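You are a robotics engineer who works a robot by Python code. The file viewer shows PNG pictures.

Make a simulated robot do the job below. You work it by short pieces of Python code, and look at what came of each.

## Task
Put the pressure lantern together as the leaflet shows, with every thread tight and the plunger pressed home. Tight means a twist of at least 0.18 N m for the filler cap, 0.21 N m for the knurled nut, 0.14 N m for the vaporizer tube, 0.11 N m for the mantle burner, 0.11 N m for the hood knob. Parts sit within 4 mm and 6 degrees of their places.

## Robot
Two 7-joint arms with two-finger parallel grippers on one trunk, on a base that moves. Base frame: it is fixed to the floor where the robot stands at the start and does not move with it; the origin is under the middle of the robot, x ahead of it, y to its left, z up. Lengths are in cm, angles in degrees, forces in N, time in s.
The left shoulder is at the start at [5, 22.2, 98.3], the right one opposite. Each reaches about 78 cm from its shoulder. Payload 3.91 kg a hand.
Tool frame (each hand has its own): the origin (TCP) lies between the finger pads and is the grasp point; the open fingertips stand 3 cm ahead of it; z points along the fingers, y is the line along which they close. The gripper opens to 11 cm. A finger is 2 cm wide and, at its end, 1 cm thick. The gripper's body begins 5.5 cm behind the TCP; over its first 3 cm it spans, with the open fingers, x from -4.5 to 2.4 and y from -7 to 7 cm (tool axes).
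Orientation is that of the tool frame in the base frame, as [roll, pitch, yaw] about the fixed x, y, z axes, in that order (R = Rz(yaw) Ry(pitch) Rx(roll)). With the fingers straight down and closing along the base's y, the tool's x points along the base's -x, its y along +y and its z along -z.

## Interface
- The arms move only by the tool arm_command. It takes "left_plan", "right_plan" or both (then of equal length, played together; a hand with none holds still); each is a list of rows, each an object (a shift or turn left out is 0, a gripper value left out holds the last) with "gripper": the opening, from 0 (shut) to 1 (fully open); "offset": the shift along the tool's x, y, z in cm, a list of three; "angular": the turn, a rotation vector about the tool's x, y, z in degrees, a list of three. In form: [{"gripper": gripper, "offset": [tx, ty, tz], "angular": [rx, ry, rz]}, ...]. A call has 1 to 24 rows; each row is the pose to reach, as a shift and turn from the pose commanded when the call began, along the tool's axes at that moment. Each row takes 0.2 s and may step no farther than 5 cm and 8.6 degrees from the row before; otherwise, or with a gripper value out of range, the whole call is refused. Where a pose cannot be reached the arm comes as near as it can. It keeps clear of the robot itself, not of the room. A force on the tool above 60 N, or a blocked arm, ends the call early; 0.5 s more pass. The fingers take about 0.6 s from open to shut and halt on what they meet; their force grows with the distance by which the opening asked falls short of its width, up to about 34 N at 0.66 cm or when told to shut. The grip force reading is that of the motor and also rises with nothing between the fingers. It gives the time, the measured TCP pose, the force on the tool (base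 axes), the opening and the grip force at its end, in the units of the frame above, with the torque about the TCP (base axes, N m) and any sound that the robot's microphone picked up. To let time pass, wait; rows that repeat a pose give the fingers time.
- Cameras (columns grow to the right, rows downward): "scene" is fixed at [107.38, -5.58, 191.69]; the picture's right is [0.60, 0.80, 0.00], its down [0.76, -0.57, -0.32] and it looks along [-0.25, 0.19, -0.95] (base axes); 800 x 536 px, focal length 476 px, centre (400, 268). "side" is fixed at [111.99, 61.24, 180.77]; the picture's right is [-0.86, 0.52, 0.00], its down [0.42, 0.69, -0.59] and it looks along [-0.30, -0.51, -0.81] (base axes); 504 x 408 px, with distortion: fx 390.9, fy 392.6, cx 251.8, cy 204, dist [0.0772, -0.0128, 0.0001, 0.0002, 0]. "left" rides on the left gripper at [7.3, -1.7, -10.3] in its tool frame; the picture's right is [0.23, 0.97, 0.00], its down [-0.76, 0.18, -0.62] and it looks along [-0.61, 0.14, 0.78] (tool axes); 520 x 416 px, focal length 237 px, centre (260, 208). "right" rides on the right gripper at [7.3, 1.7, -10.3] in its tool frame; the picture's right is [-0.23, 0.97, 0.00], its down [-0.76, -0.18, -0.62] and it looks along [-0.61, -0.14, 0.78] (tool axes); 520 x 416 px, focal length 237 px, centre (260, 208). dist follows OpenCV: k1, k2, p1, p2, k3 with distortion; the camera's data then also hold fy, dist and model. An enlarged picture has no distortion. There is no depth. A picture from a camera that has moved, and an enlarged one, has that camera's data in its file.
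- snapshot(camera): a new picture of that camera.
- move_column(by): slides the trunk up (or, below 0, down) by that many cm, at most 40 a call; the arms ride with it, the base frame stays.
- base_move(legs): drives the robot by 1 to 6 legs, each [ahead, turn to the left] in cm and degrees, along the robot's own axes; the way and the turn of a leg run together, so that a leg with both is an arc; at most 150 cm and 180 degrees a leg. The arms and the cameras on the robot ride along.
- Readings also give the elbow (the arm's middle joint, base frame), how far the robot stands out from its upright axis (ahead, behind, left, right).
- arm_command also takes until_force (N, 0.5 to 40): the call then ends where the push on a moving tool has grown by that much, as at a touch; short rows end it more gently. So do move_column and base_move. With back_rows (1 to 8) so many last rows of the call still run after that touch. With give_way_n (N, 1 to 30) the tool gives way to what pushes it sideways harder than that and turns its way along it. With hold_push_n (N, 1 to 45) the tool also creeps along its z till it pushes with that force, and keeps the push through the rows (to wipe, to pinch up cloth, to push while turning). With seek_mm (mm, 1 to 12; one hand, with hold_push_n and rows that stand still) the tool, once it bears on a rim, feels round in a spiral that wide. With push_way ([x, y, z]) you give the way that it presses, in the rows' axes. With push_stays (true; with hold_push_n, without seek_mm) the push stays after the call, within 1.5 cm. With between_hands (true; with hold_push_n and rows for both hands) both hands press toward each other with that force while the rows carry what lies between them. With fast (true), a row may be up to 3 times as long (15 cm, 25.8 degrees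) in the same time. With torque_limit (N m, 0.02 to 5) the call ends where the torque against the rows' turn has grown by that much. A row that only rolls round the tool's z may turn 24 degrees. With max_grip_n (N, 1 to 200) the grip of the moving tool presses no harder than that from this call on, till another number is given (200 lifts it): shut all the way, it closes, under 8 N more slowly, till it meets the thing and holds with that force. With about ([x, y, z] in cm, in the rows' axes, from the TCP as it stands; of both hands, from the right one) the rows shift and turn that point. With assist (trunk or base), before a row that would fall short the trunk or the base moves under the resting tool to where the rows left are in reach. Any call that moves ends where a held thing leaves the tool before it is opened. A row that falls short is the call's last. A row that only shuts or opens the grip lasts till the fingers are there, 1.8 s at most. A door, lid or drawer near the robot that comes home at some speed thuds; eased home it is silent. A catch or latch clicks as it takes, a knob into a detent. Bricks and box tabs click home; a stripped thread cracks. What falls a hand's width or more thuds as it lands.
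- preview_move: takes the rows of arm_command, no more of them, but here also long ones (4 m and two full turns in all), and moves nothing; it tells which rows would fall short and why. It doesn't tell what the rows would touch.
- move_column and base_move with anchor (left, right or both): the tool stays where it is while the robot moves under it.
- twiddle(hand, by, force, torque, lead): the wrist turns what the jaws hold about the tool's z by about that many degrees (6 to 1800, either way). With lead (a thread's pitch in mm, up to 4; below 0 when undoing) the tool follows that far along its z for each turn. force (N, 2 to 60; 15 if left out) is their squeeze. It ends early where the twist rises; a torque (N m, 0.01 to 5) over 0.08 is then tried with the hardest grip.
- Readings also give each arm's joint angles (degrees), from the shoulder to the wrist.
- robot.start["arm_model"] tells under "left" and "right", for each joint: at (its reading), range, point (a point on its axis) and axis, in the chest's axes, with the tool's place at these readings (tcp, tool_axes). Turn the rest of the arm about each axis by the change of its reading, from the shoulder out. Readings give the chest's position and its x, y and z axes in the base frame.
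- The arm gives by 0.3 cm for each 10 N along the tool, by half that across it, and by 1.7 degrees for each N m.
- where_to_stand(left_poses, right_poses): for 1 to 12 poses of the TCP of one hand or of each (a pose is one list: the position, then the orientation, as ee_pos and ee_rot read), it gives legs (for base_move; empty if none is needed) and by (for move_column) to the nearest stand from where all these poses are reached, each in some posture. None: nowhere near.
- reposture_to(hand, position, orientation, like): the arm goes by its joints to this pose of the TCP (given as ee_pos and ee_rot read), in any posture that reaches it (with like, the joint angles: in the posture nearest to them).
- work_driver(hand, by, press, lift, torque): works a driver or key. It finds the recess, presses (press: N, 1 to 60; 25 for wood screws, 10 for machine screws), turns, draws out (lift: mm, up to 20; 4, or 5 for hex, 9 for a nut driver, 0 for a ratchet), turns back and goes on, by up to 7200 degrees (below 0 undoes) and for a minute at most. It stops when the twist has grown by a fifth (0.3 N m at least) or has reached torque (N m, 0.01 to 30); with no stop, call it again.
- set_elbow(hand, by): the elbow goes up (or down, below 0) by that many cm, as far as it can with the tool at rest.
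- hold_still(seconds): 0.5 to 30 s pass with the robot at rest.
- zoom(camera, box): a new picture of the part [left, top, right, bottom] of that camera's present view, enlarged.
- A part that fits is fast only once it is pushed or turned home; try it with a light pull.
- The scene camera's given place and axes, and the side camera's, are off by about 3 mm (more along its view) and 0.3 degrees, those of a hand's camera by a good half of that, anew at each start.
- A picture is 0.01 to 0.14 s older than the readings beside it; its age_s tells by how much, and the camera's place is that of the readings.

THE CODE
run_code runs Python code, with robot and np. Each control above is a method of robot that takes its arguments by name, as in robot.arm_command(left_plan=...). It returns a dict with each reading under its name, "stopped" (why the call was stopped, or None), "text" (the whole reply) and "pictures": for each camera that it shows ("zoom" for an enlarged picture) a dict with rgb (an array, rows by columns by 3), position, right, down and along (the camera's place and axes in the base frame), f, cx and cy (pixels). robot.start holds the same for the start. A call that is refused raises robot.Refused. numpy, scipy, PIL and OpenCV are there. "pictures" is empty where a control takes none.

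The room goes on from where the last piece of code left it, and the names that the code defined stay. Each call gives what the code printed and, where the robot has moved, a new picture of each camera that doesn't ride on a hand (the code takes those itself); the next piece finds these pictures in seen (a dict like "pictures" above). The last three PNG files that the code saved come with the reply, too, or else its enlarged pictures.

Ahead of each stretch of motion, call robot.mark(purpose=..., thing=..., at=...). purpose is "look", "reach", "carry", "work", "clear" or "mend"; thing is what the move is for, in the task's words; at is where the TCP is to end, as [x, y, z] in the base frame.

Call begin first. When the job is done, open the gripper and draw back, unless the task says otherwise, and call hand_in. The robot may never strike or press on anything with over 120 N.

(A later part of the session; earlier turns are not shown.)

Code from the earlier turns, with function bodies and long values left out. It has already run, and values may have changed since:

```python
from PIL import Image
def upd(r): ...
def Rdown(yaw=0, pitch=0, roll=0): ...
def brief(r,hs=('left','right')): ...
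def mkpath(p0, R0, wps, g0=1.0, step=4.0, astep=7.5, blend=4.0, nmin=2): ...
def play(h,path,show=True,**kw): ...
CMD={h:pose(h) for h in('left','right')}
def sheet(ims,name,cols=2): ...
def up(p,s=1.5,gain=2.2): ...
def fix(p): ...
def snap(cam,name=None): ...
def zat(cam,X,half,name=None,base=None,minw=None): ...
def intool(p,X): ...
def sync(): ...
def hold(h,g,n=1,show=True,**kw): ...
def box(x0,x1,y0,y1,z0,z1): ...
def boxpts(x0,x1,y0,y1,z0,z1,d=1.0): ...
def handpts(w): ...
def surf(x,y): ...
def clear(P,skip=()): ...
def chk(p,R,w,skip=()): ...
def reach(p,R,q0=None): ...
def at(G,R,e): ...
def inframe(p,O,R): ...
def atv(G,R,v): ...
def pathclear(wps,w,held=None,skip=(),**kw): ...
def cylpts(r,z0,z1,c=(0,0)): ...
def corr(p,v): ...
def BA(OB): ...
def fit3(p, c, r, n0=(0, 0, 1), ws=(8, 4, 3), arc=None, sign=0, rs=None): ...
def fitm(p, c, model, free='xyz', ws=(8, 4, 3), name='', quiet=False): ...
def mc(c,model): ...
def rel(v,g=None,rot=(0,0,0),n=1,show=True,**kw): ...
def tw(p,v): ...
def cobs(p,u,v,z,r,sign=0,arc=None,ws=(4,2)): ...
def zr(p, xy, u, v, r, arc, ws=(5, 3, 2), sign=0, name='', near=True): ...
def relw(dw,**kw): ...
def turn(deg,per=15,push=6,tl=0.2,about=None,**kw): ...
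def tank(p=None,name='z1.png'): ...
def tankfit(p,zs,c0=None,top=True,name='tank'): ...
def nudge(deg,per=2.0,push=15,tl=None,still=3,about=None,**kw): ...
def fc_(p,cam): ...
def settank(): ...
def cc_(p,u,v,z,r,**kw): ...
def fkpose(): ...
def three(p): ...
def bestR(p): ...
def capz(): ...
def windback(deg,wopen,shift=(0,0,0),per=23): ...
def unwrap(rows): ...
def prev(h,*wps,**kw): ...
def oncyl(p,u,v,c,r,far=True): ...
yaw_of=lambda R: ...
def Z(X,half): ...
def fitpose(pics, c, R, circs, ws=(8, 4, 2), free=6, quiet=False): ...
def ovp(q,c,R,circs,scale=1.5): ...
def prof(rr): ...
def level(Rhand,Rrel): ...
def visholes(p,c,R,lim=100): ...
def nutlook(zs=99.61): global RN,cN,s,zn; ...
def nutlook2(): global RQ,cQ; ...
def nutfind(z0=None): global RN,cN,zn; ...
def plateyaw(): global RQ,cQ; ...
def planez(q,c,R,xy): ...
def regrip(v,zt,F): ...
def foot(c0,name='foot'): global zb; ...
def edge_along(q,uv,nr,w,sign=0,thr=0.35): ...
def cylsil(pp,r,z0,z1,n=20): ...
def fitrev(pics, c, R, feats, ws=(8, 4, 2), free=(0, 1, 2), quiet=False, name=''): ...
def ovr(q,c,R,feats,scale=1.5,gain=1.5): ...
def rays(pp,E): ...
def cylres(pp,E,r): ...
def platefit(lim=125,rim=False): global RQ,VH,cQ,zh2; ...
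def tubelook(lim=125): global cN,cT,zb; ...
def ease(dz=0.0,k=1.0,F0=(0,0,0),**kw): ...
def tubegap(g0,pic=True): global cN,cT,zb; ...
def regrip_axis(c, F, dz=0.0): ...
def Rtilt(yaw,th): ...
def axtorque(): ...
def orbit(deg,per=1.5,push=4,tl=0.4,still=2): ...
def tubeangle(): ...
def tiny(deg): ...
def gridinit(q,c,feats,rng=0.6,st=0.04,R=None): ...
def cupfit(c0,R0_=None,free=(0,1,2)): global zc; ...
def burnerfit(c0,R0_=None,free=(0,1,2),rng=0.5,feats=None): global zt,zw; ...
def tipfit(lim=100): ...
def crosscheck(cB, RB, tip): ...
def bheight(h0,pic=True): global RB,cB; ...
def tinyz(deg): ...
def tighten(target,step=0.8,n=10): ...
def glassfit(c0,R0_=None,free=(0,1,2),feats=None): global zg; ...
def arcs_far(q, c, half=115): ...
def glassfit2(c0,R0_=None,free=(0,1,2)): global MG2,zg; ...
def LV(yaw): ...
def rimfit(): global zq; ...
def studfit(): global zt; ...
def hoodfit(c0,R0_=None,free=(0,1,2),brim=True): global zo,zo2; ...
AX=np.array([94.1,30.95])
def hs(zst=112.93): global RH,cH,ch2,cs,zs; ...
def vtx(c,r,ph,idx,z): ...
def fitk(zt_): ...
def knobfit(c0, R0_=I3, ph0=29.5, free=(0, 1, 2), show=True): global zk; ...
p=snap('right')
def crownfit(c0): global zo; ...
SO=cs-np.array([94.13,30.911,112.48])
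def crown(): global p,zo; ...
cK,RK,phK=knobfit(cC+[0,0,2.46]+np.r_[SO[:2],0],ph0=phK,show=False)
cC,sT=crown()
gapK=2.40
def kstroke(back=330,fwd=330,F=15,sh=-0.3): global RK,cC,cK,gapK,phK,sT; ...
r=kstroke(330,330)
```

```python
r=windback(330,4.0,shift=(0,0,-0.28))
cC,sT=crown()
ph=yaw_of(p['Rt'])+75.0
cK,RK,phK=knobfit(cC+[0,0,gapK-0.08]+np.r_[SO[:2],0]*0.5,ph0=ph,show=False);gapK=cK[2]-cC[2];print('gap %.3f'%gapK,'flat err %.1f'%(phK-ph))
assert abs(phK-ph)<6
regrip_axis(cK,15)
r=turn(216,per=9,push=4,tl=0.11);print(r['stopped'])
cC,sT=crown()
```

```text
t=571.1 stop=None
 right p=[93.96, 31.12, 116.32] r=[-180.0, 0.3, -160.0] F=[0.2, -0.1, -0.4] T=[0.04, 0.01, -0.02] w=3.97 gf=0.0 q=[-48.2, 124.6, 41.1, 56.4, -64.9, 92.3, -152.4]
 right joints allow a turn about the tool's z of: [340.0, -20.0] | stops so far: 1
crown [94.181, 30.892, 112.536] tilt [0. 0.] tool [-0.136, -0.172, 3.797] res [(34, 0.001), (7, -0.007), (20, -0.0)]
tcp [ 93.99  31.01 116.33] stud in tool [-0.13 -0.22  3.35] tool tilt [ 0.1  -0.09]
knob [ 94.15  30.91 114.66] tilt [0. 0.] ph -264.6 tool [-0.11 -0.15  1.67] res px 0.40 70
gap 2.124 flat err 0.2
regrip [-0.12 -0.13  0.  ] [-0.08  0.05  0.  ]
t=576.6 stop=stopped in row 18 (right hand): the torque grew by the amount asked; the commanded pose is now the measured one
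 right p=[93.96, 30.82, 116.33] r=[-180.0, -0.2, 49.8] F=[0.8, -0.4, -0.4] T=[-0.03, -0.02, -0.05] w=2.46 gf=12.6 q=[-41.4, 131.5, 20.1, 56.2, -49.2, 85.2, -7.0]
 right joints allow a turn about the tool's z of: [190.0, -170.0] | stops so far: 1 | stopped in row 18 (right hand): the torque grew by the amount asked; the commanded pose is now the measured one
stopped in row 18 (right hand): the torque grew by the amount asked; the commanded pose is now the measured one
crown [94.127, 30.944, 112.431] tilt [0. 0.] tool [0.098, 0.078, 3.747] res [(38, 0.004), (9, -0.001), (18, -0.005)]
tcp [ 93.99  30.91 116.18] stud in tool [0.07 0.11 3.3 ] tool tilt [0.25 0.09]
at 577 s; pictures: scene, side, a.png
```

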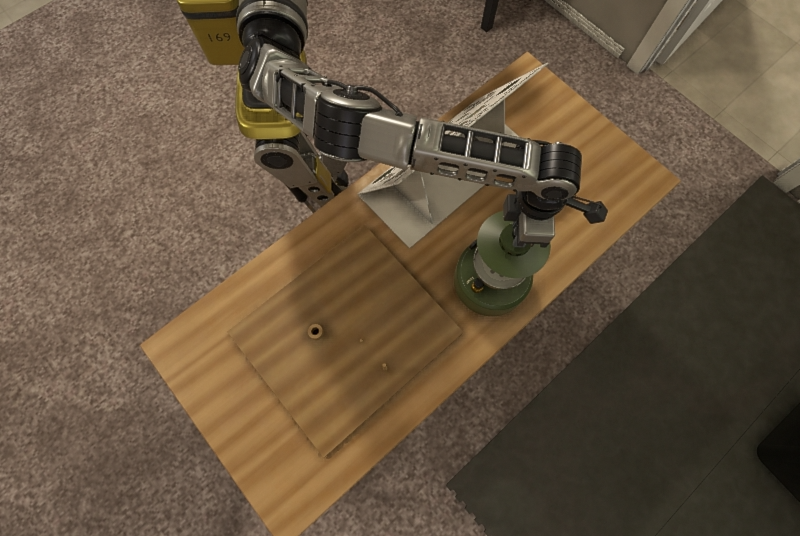

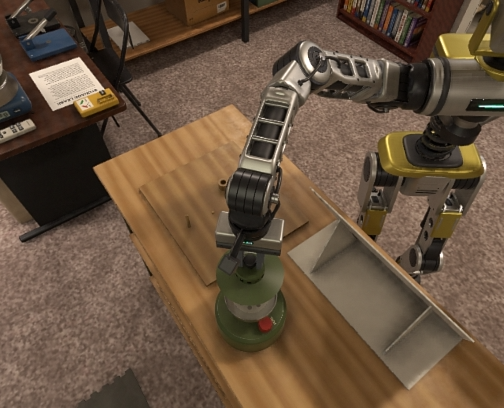

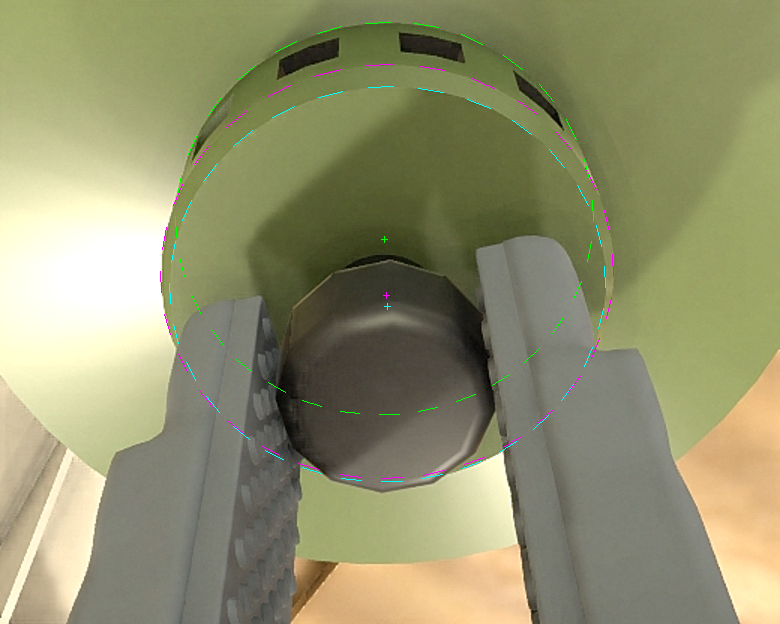

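```python
tk0=zat('scene',(*AX,95),11)
r=upd(robot.arm_command(right_plan=[{'gripper':0.0}],max_grip_n=30));brief(r,('right',))
r=nudge(4,per=1,push=4,tl=0.3,still=1)
print(r['stopped'])
ts=tighten(0.155,n=12)
```

```text
t=577.0 stop=None
 right p=[93.96, 30.82, 116.33] r=[179.9, -0.2, 49.8] F=[-0.3, -0.3, -0.1] T=[0.02, 0.02, -0.03] w=2.44 gf=25.9 q=[-41.5, 131.5, 20.1, 56.2, -49.2, 85.2, -6.9]
 right joints allow a turn about the tool's z of: [190.0, -170.0] | stops so far: 1
t=578.6 yaw 46.1 z 116.33 F [0.2, -0.9, 3.3] T [-0.03, 0.07, 0.09] w 2.44 26.4 []
None
579.1 yaw 45.4 F [0.2, -1.4, 6.3] T [0.02, 0.03, 0.15] w 2.44 
579.3 yaw 45.3 F [-0.6, 0.5, 4.7] T [0.02, 0.13, 0.16] w 2.44 
579.7 yaw 44.5 F [-1.2, -1.1, 4.2] T [-0.02, 0.06, 0.15] w 2.44 
579.9 yaw 44.4 F [0.2, -1.5, 3.1] T [-0.01, -0.01, 0.15] w 2.44 
580.4 yaw 43.6 F [0.8, -0.5, 4.4] T [-0.06, 0.03, 0.15] w 2.44 
580.6 yaw 43.5 F [0.6, 0.2, 4.2] T [0.01, 0.05, 0.13] w 2.44 
581.0 yaw 43.0 F [0.4, -0.3, 3.3] T [0.07, 0.01, 0.15] w 2.44 
581.3 yaw 42.7 F [3.1, -1.8, 5.9] T [-0.02, 0.01, 0.13] w 2.44 
581.8 yaw 42.0 F [1.3, -1.3, 5.5] T [-0.15, -0.06, 0.17] w 2.44 
582.3 yaw 41.8 F [-1.4, -2.5, 5.3] T [-0.07, 0.09, 0.16] w 2.44 
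582.8 yaw 41.6 F [-2.4, -0.9, 5.6] T [-0.03, 0.09, 0.18] w 2.44 
mean of last three 0.170
at 583 s; pictures: scene, side, 1171_zoom.png
```

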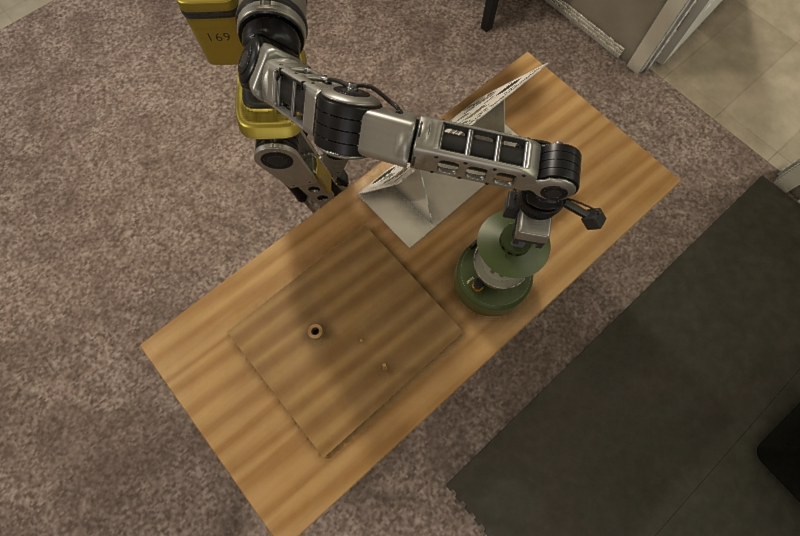

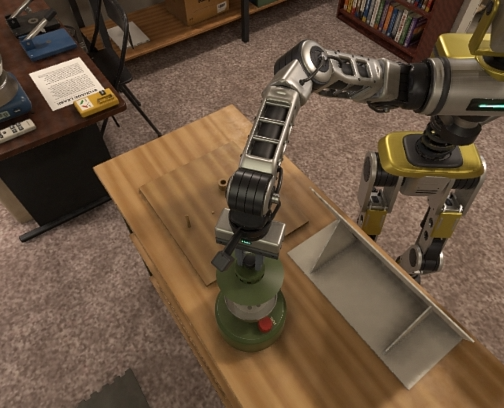

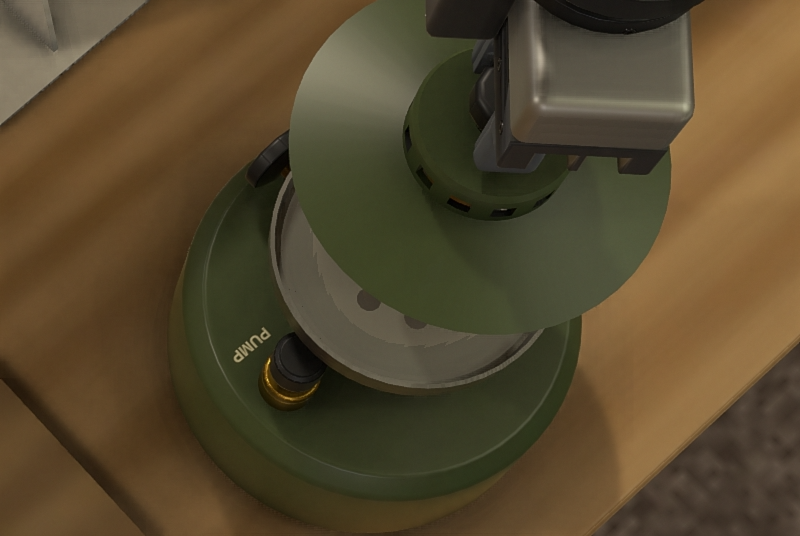

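```python
cC,sT=crown()
ph=yaw_of(p['Rt'])+75.0
cK,RK,phK=knobfit(cC+[0,0,2.08]+np.r_[SO[:2],0]*0.5,ph0=ph,show=False);print('gap %.3f'%(cK[2]-cC[2]),'flat err %.1f'%(phK-ph))
tk1=zat('scene',(*AX,95),11)
sheet([up(tk0,1,1.5),up(tk1,1,1.5)],'b.png')
P0,R0h=CMD['right']
for tgt,Rr in (((84,14,124.),Rdown(-110)),((80,8,124.),Rdown(-110)),((78,2,122.),Rdown(-100))):
    wps=[(P0+[0,0,4.0],R0h,5/11),(np.array(tgt),Rr,1.0)]
    print(tgt,pathclear(wps,5.0,skip=('knob','studon')));prev('right',*wps)
```

```text
crown [94.273, 30.836, 112.543] tilt [0. 0.] tool [0.099, 0.066, 3.747] res [(37, 0.001), (10, -0.001), (17, -0.004)]
tcp [ 94.12  30.81 116.29] stud in tool [0.08 0.1  3.3 ] tool tilt [0.51 0.2 ]
knob [ 94.18  30.84 114.71] tilt [0. 0.] ph -63.5 tool [0.05 0.01 1.58] res px 0.40 70
gap 2.163 flat err -0.2
(84, 14, 124.0) (2.6, 'crownon', array([ 94.1,  30.8, 118.1]))
8 rows: every row is in reach
(80, 8, 124.0) (2.6, 'crownon', array([ 94.1,  30.8, 118.1]))
10 rows: every row is in reach
(78, 2, 122.0) (2.7, 'crownon', array([ 94.1,  30.8, 118.2]))
11 rows: every row is in reach
at 583 s; pictures: scene, side, a.png, b.png
```

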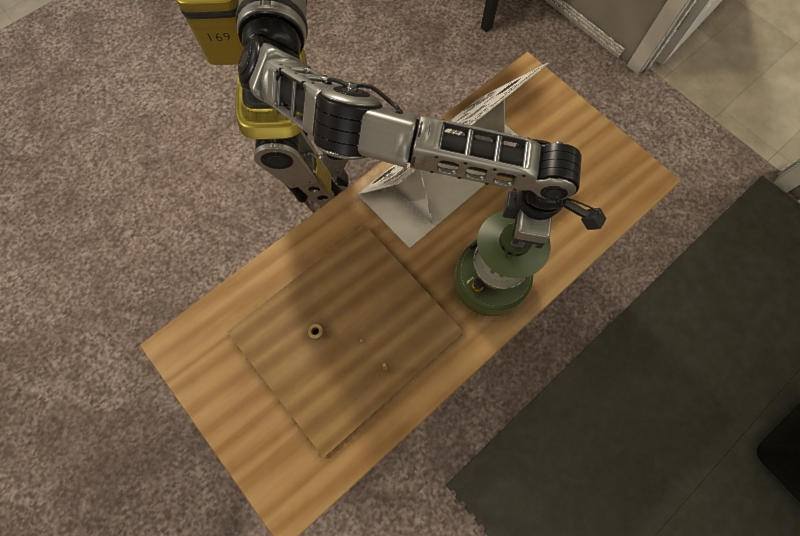

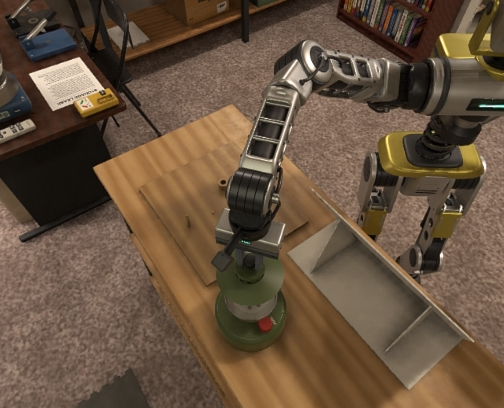

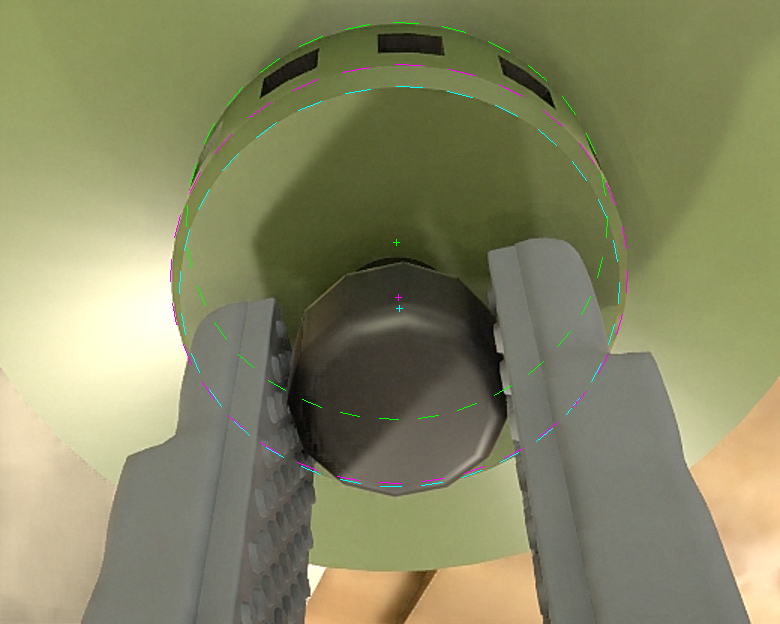

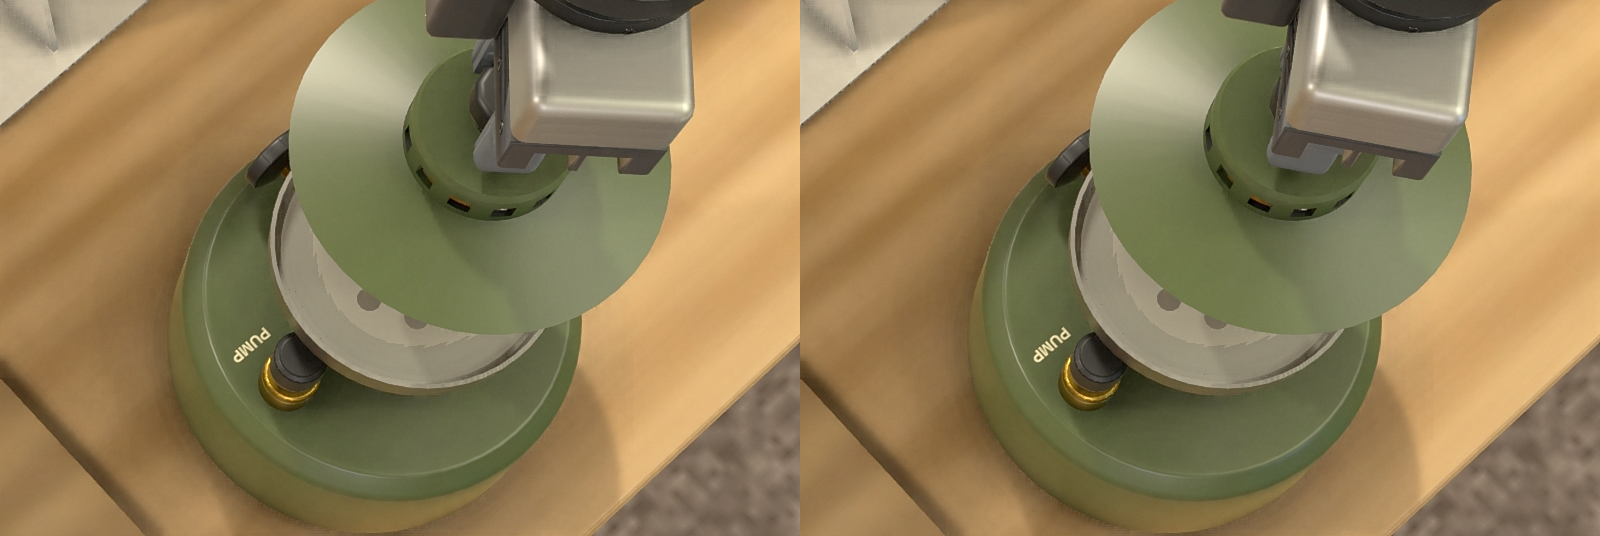

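```python
P0,R0h=CMD['right']
robot.mark(purpose='clear',thing='hood knob',at=[80,8,124])
g=5/11
first=[(P0+[0,0,0.2],R0h,g)]*2
rest=mkpath(P0+[0,0,0.2],R0h,[(P0+[0,0,5.0],R0h,6/11),(np.array([80,8,124.]),Rdown(-125),1.0)],g,4.0,7.5,2.5)
r=play('right',first+rest)
print([l for l in r['text'].split('\n') if 'heard' in l or 'sound' in l])
a=zat('scene',(*AX,100),14);b=zat('side',(*AX,100),16)
sheet([up(a,1,1.4),up(b,1.3,1.4)],'a.png')
```

```text
t=585.6 stop=None
 right p=[79.41, 8.4, 123.73] r=[-179.6, 0.2, 54.3] F=[-0.4, 1.3, 0.8] T=[0.01, 0.03, -0.01] w=10.99 gf=0.1 q=[45.7, 128.5, -33.1, 102.0, -59.7, 102.1, -8.2]
 right joints allow a turn about the tool's z of: [190.0, -170.0] | stops so far: 1
[]
at 586 s; pictures: scene, side, a.png
```

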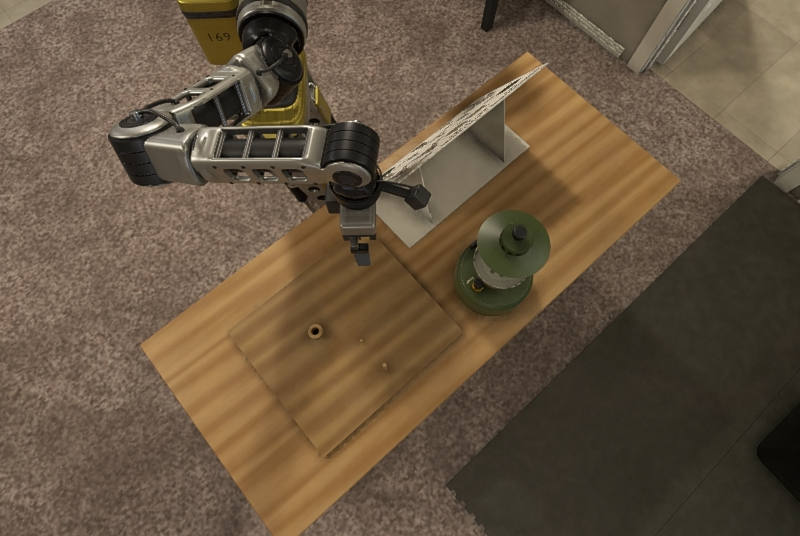

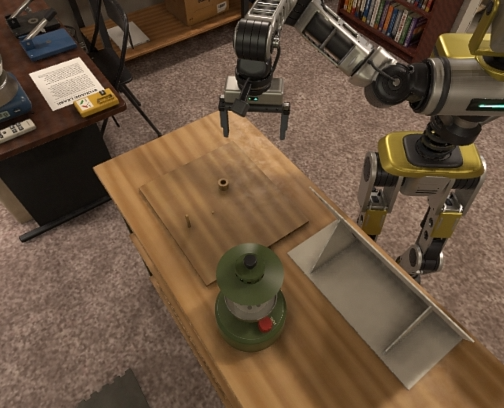

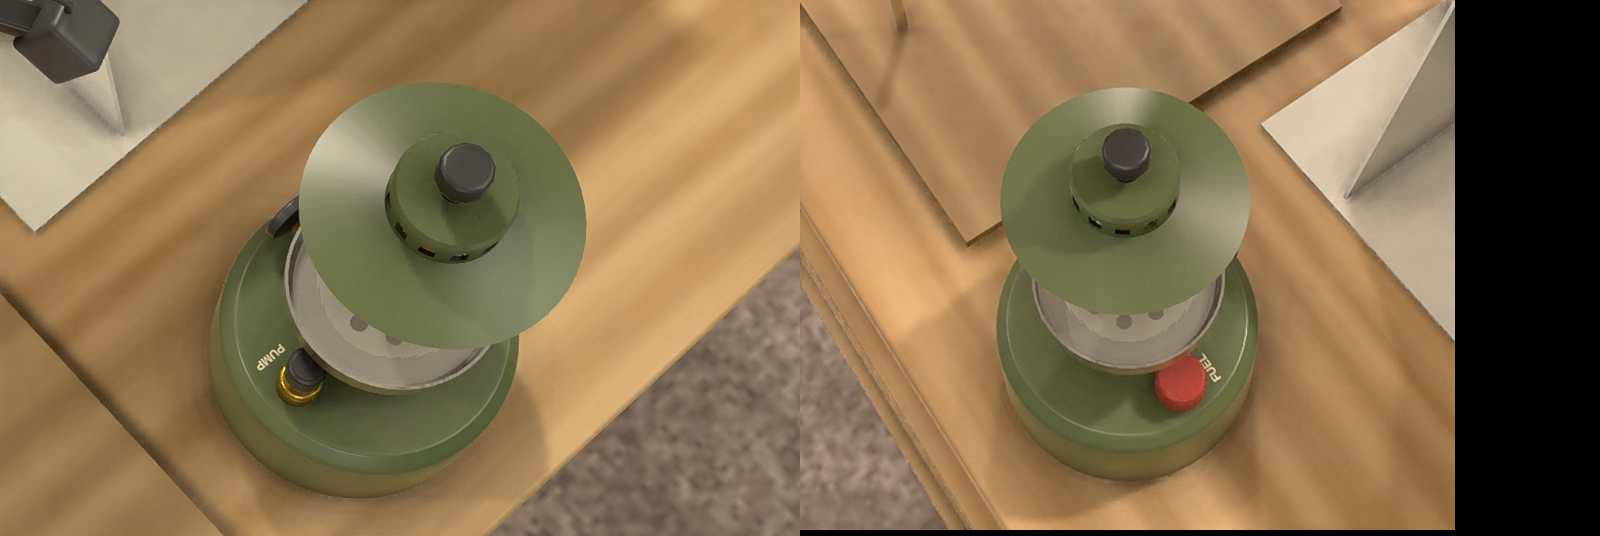

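```python
s0=robot.start['pictures']['scene']['rgb'];s1=snap('scene')['rgb']
sheet([Image.fromarray(s0),Image.fromarray(s1)],'a.png')
pr=snap('right');pl=snap('left')
sheet([up(pr,1.3,1.5),up(pl,1.3,1.5)],'b.png')
a=zat('scene',(*AX,113.5),3.5);b=zat('side',(*AX,113.5),3.5)
sheet([up(a,1,1.6),up(b,1.3,1.6)],'c.png')
```

```text
at 586 s; pictures: a.png, b.png, c.png
```

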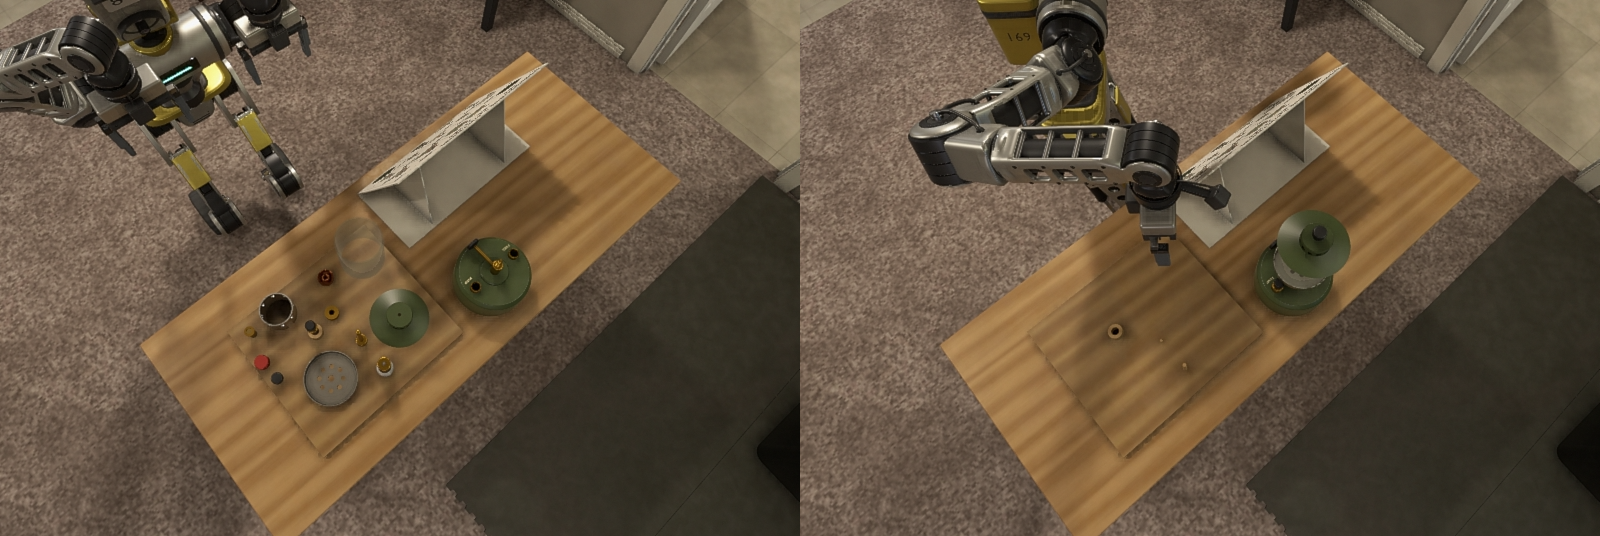

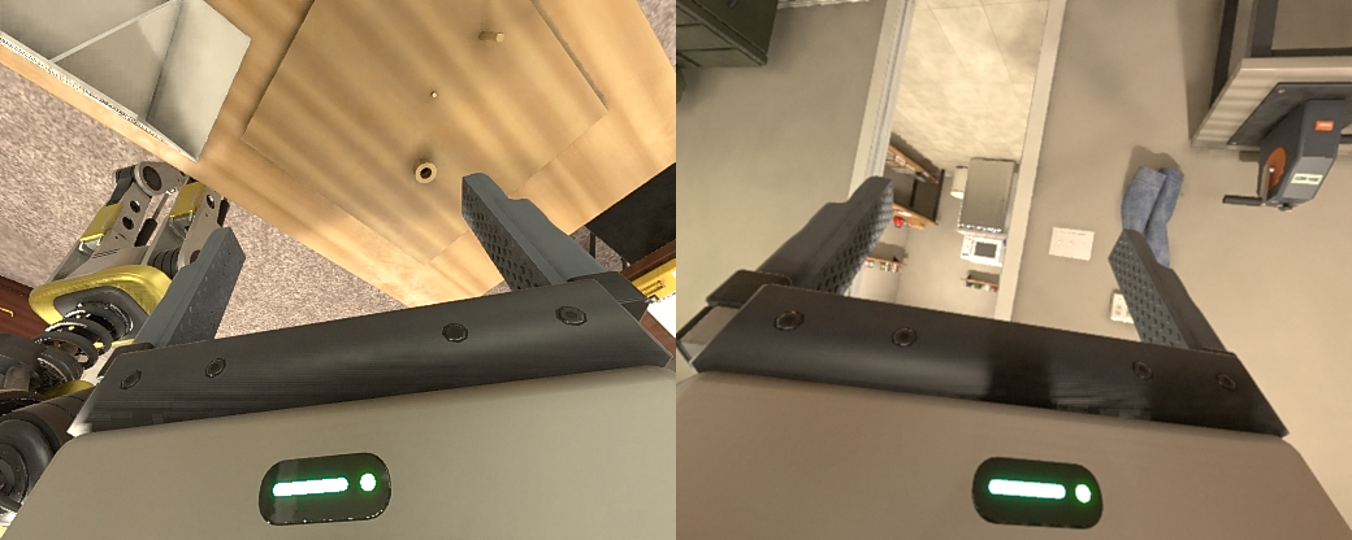

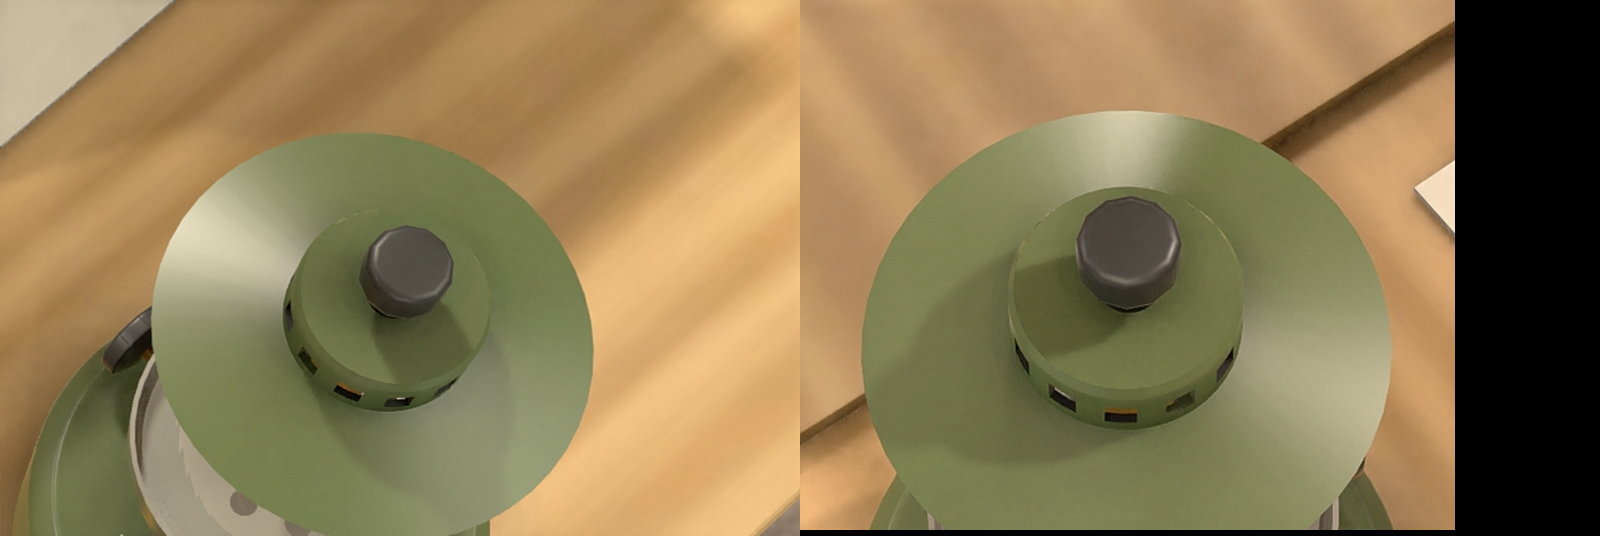

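Request:
hand_in()

```text
Handed in.
```

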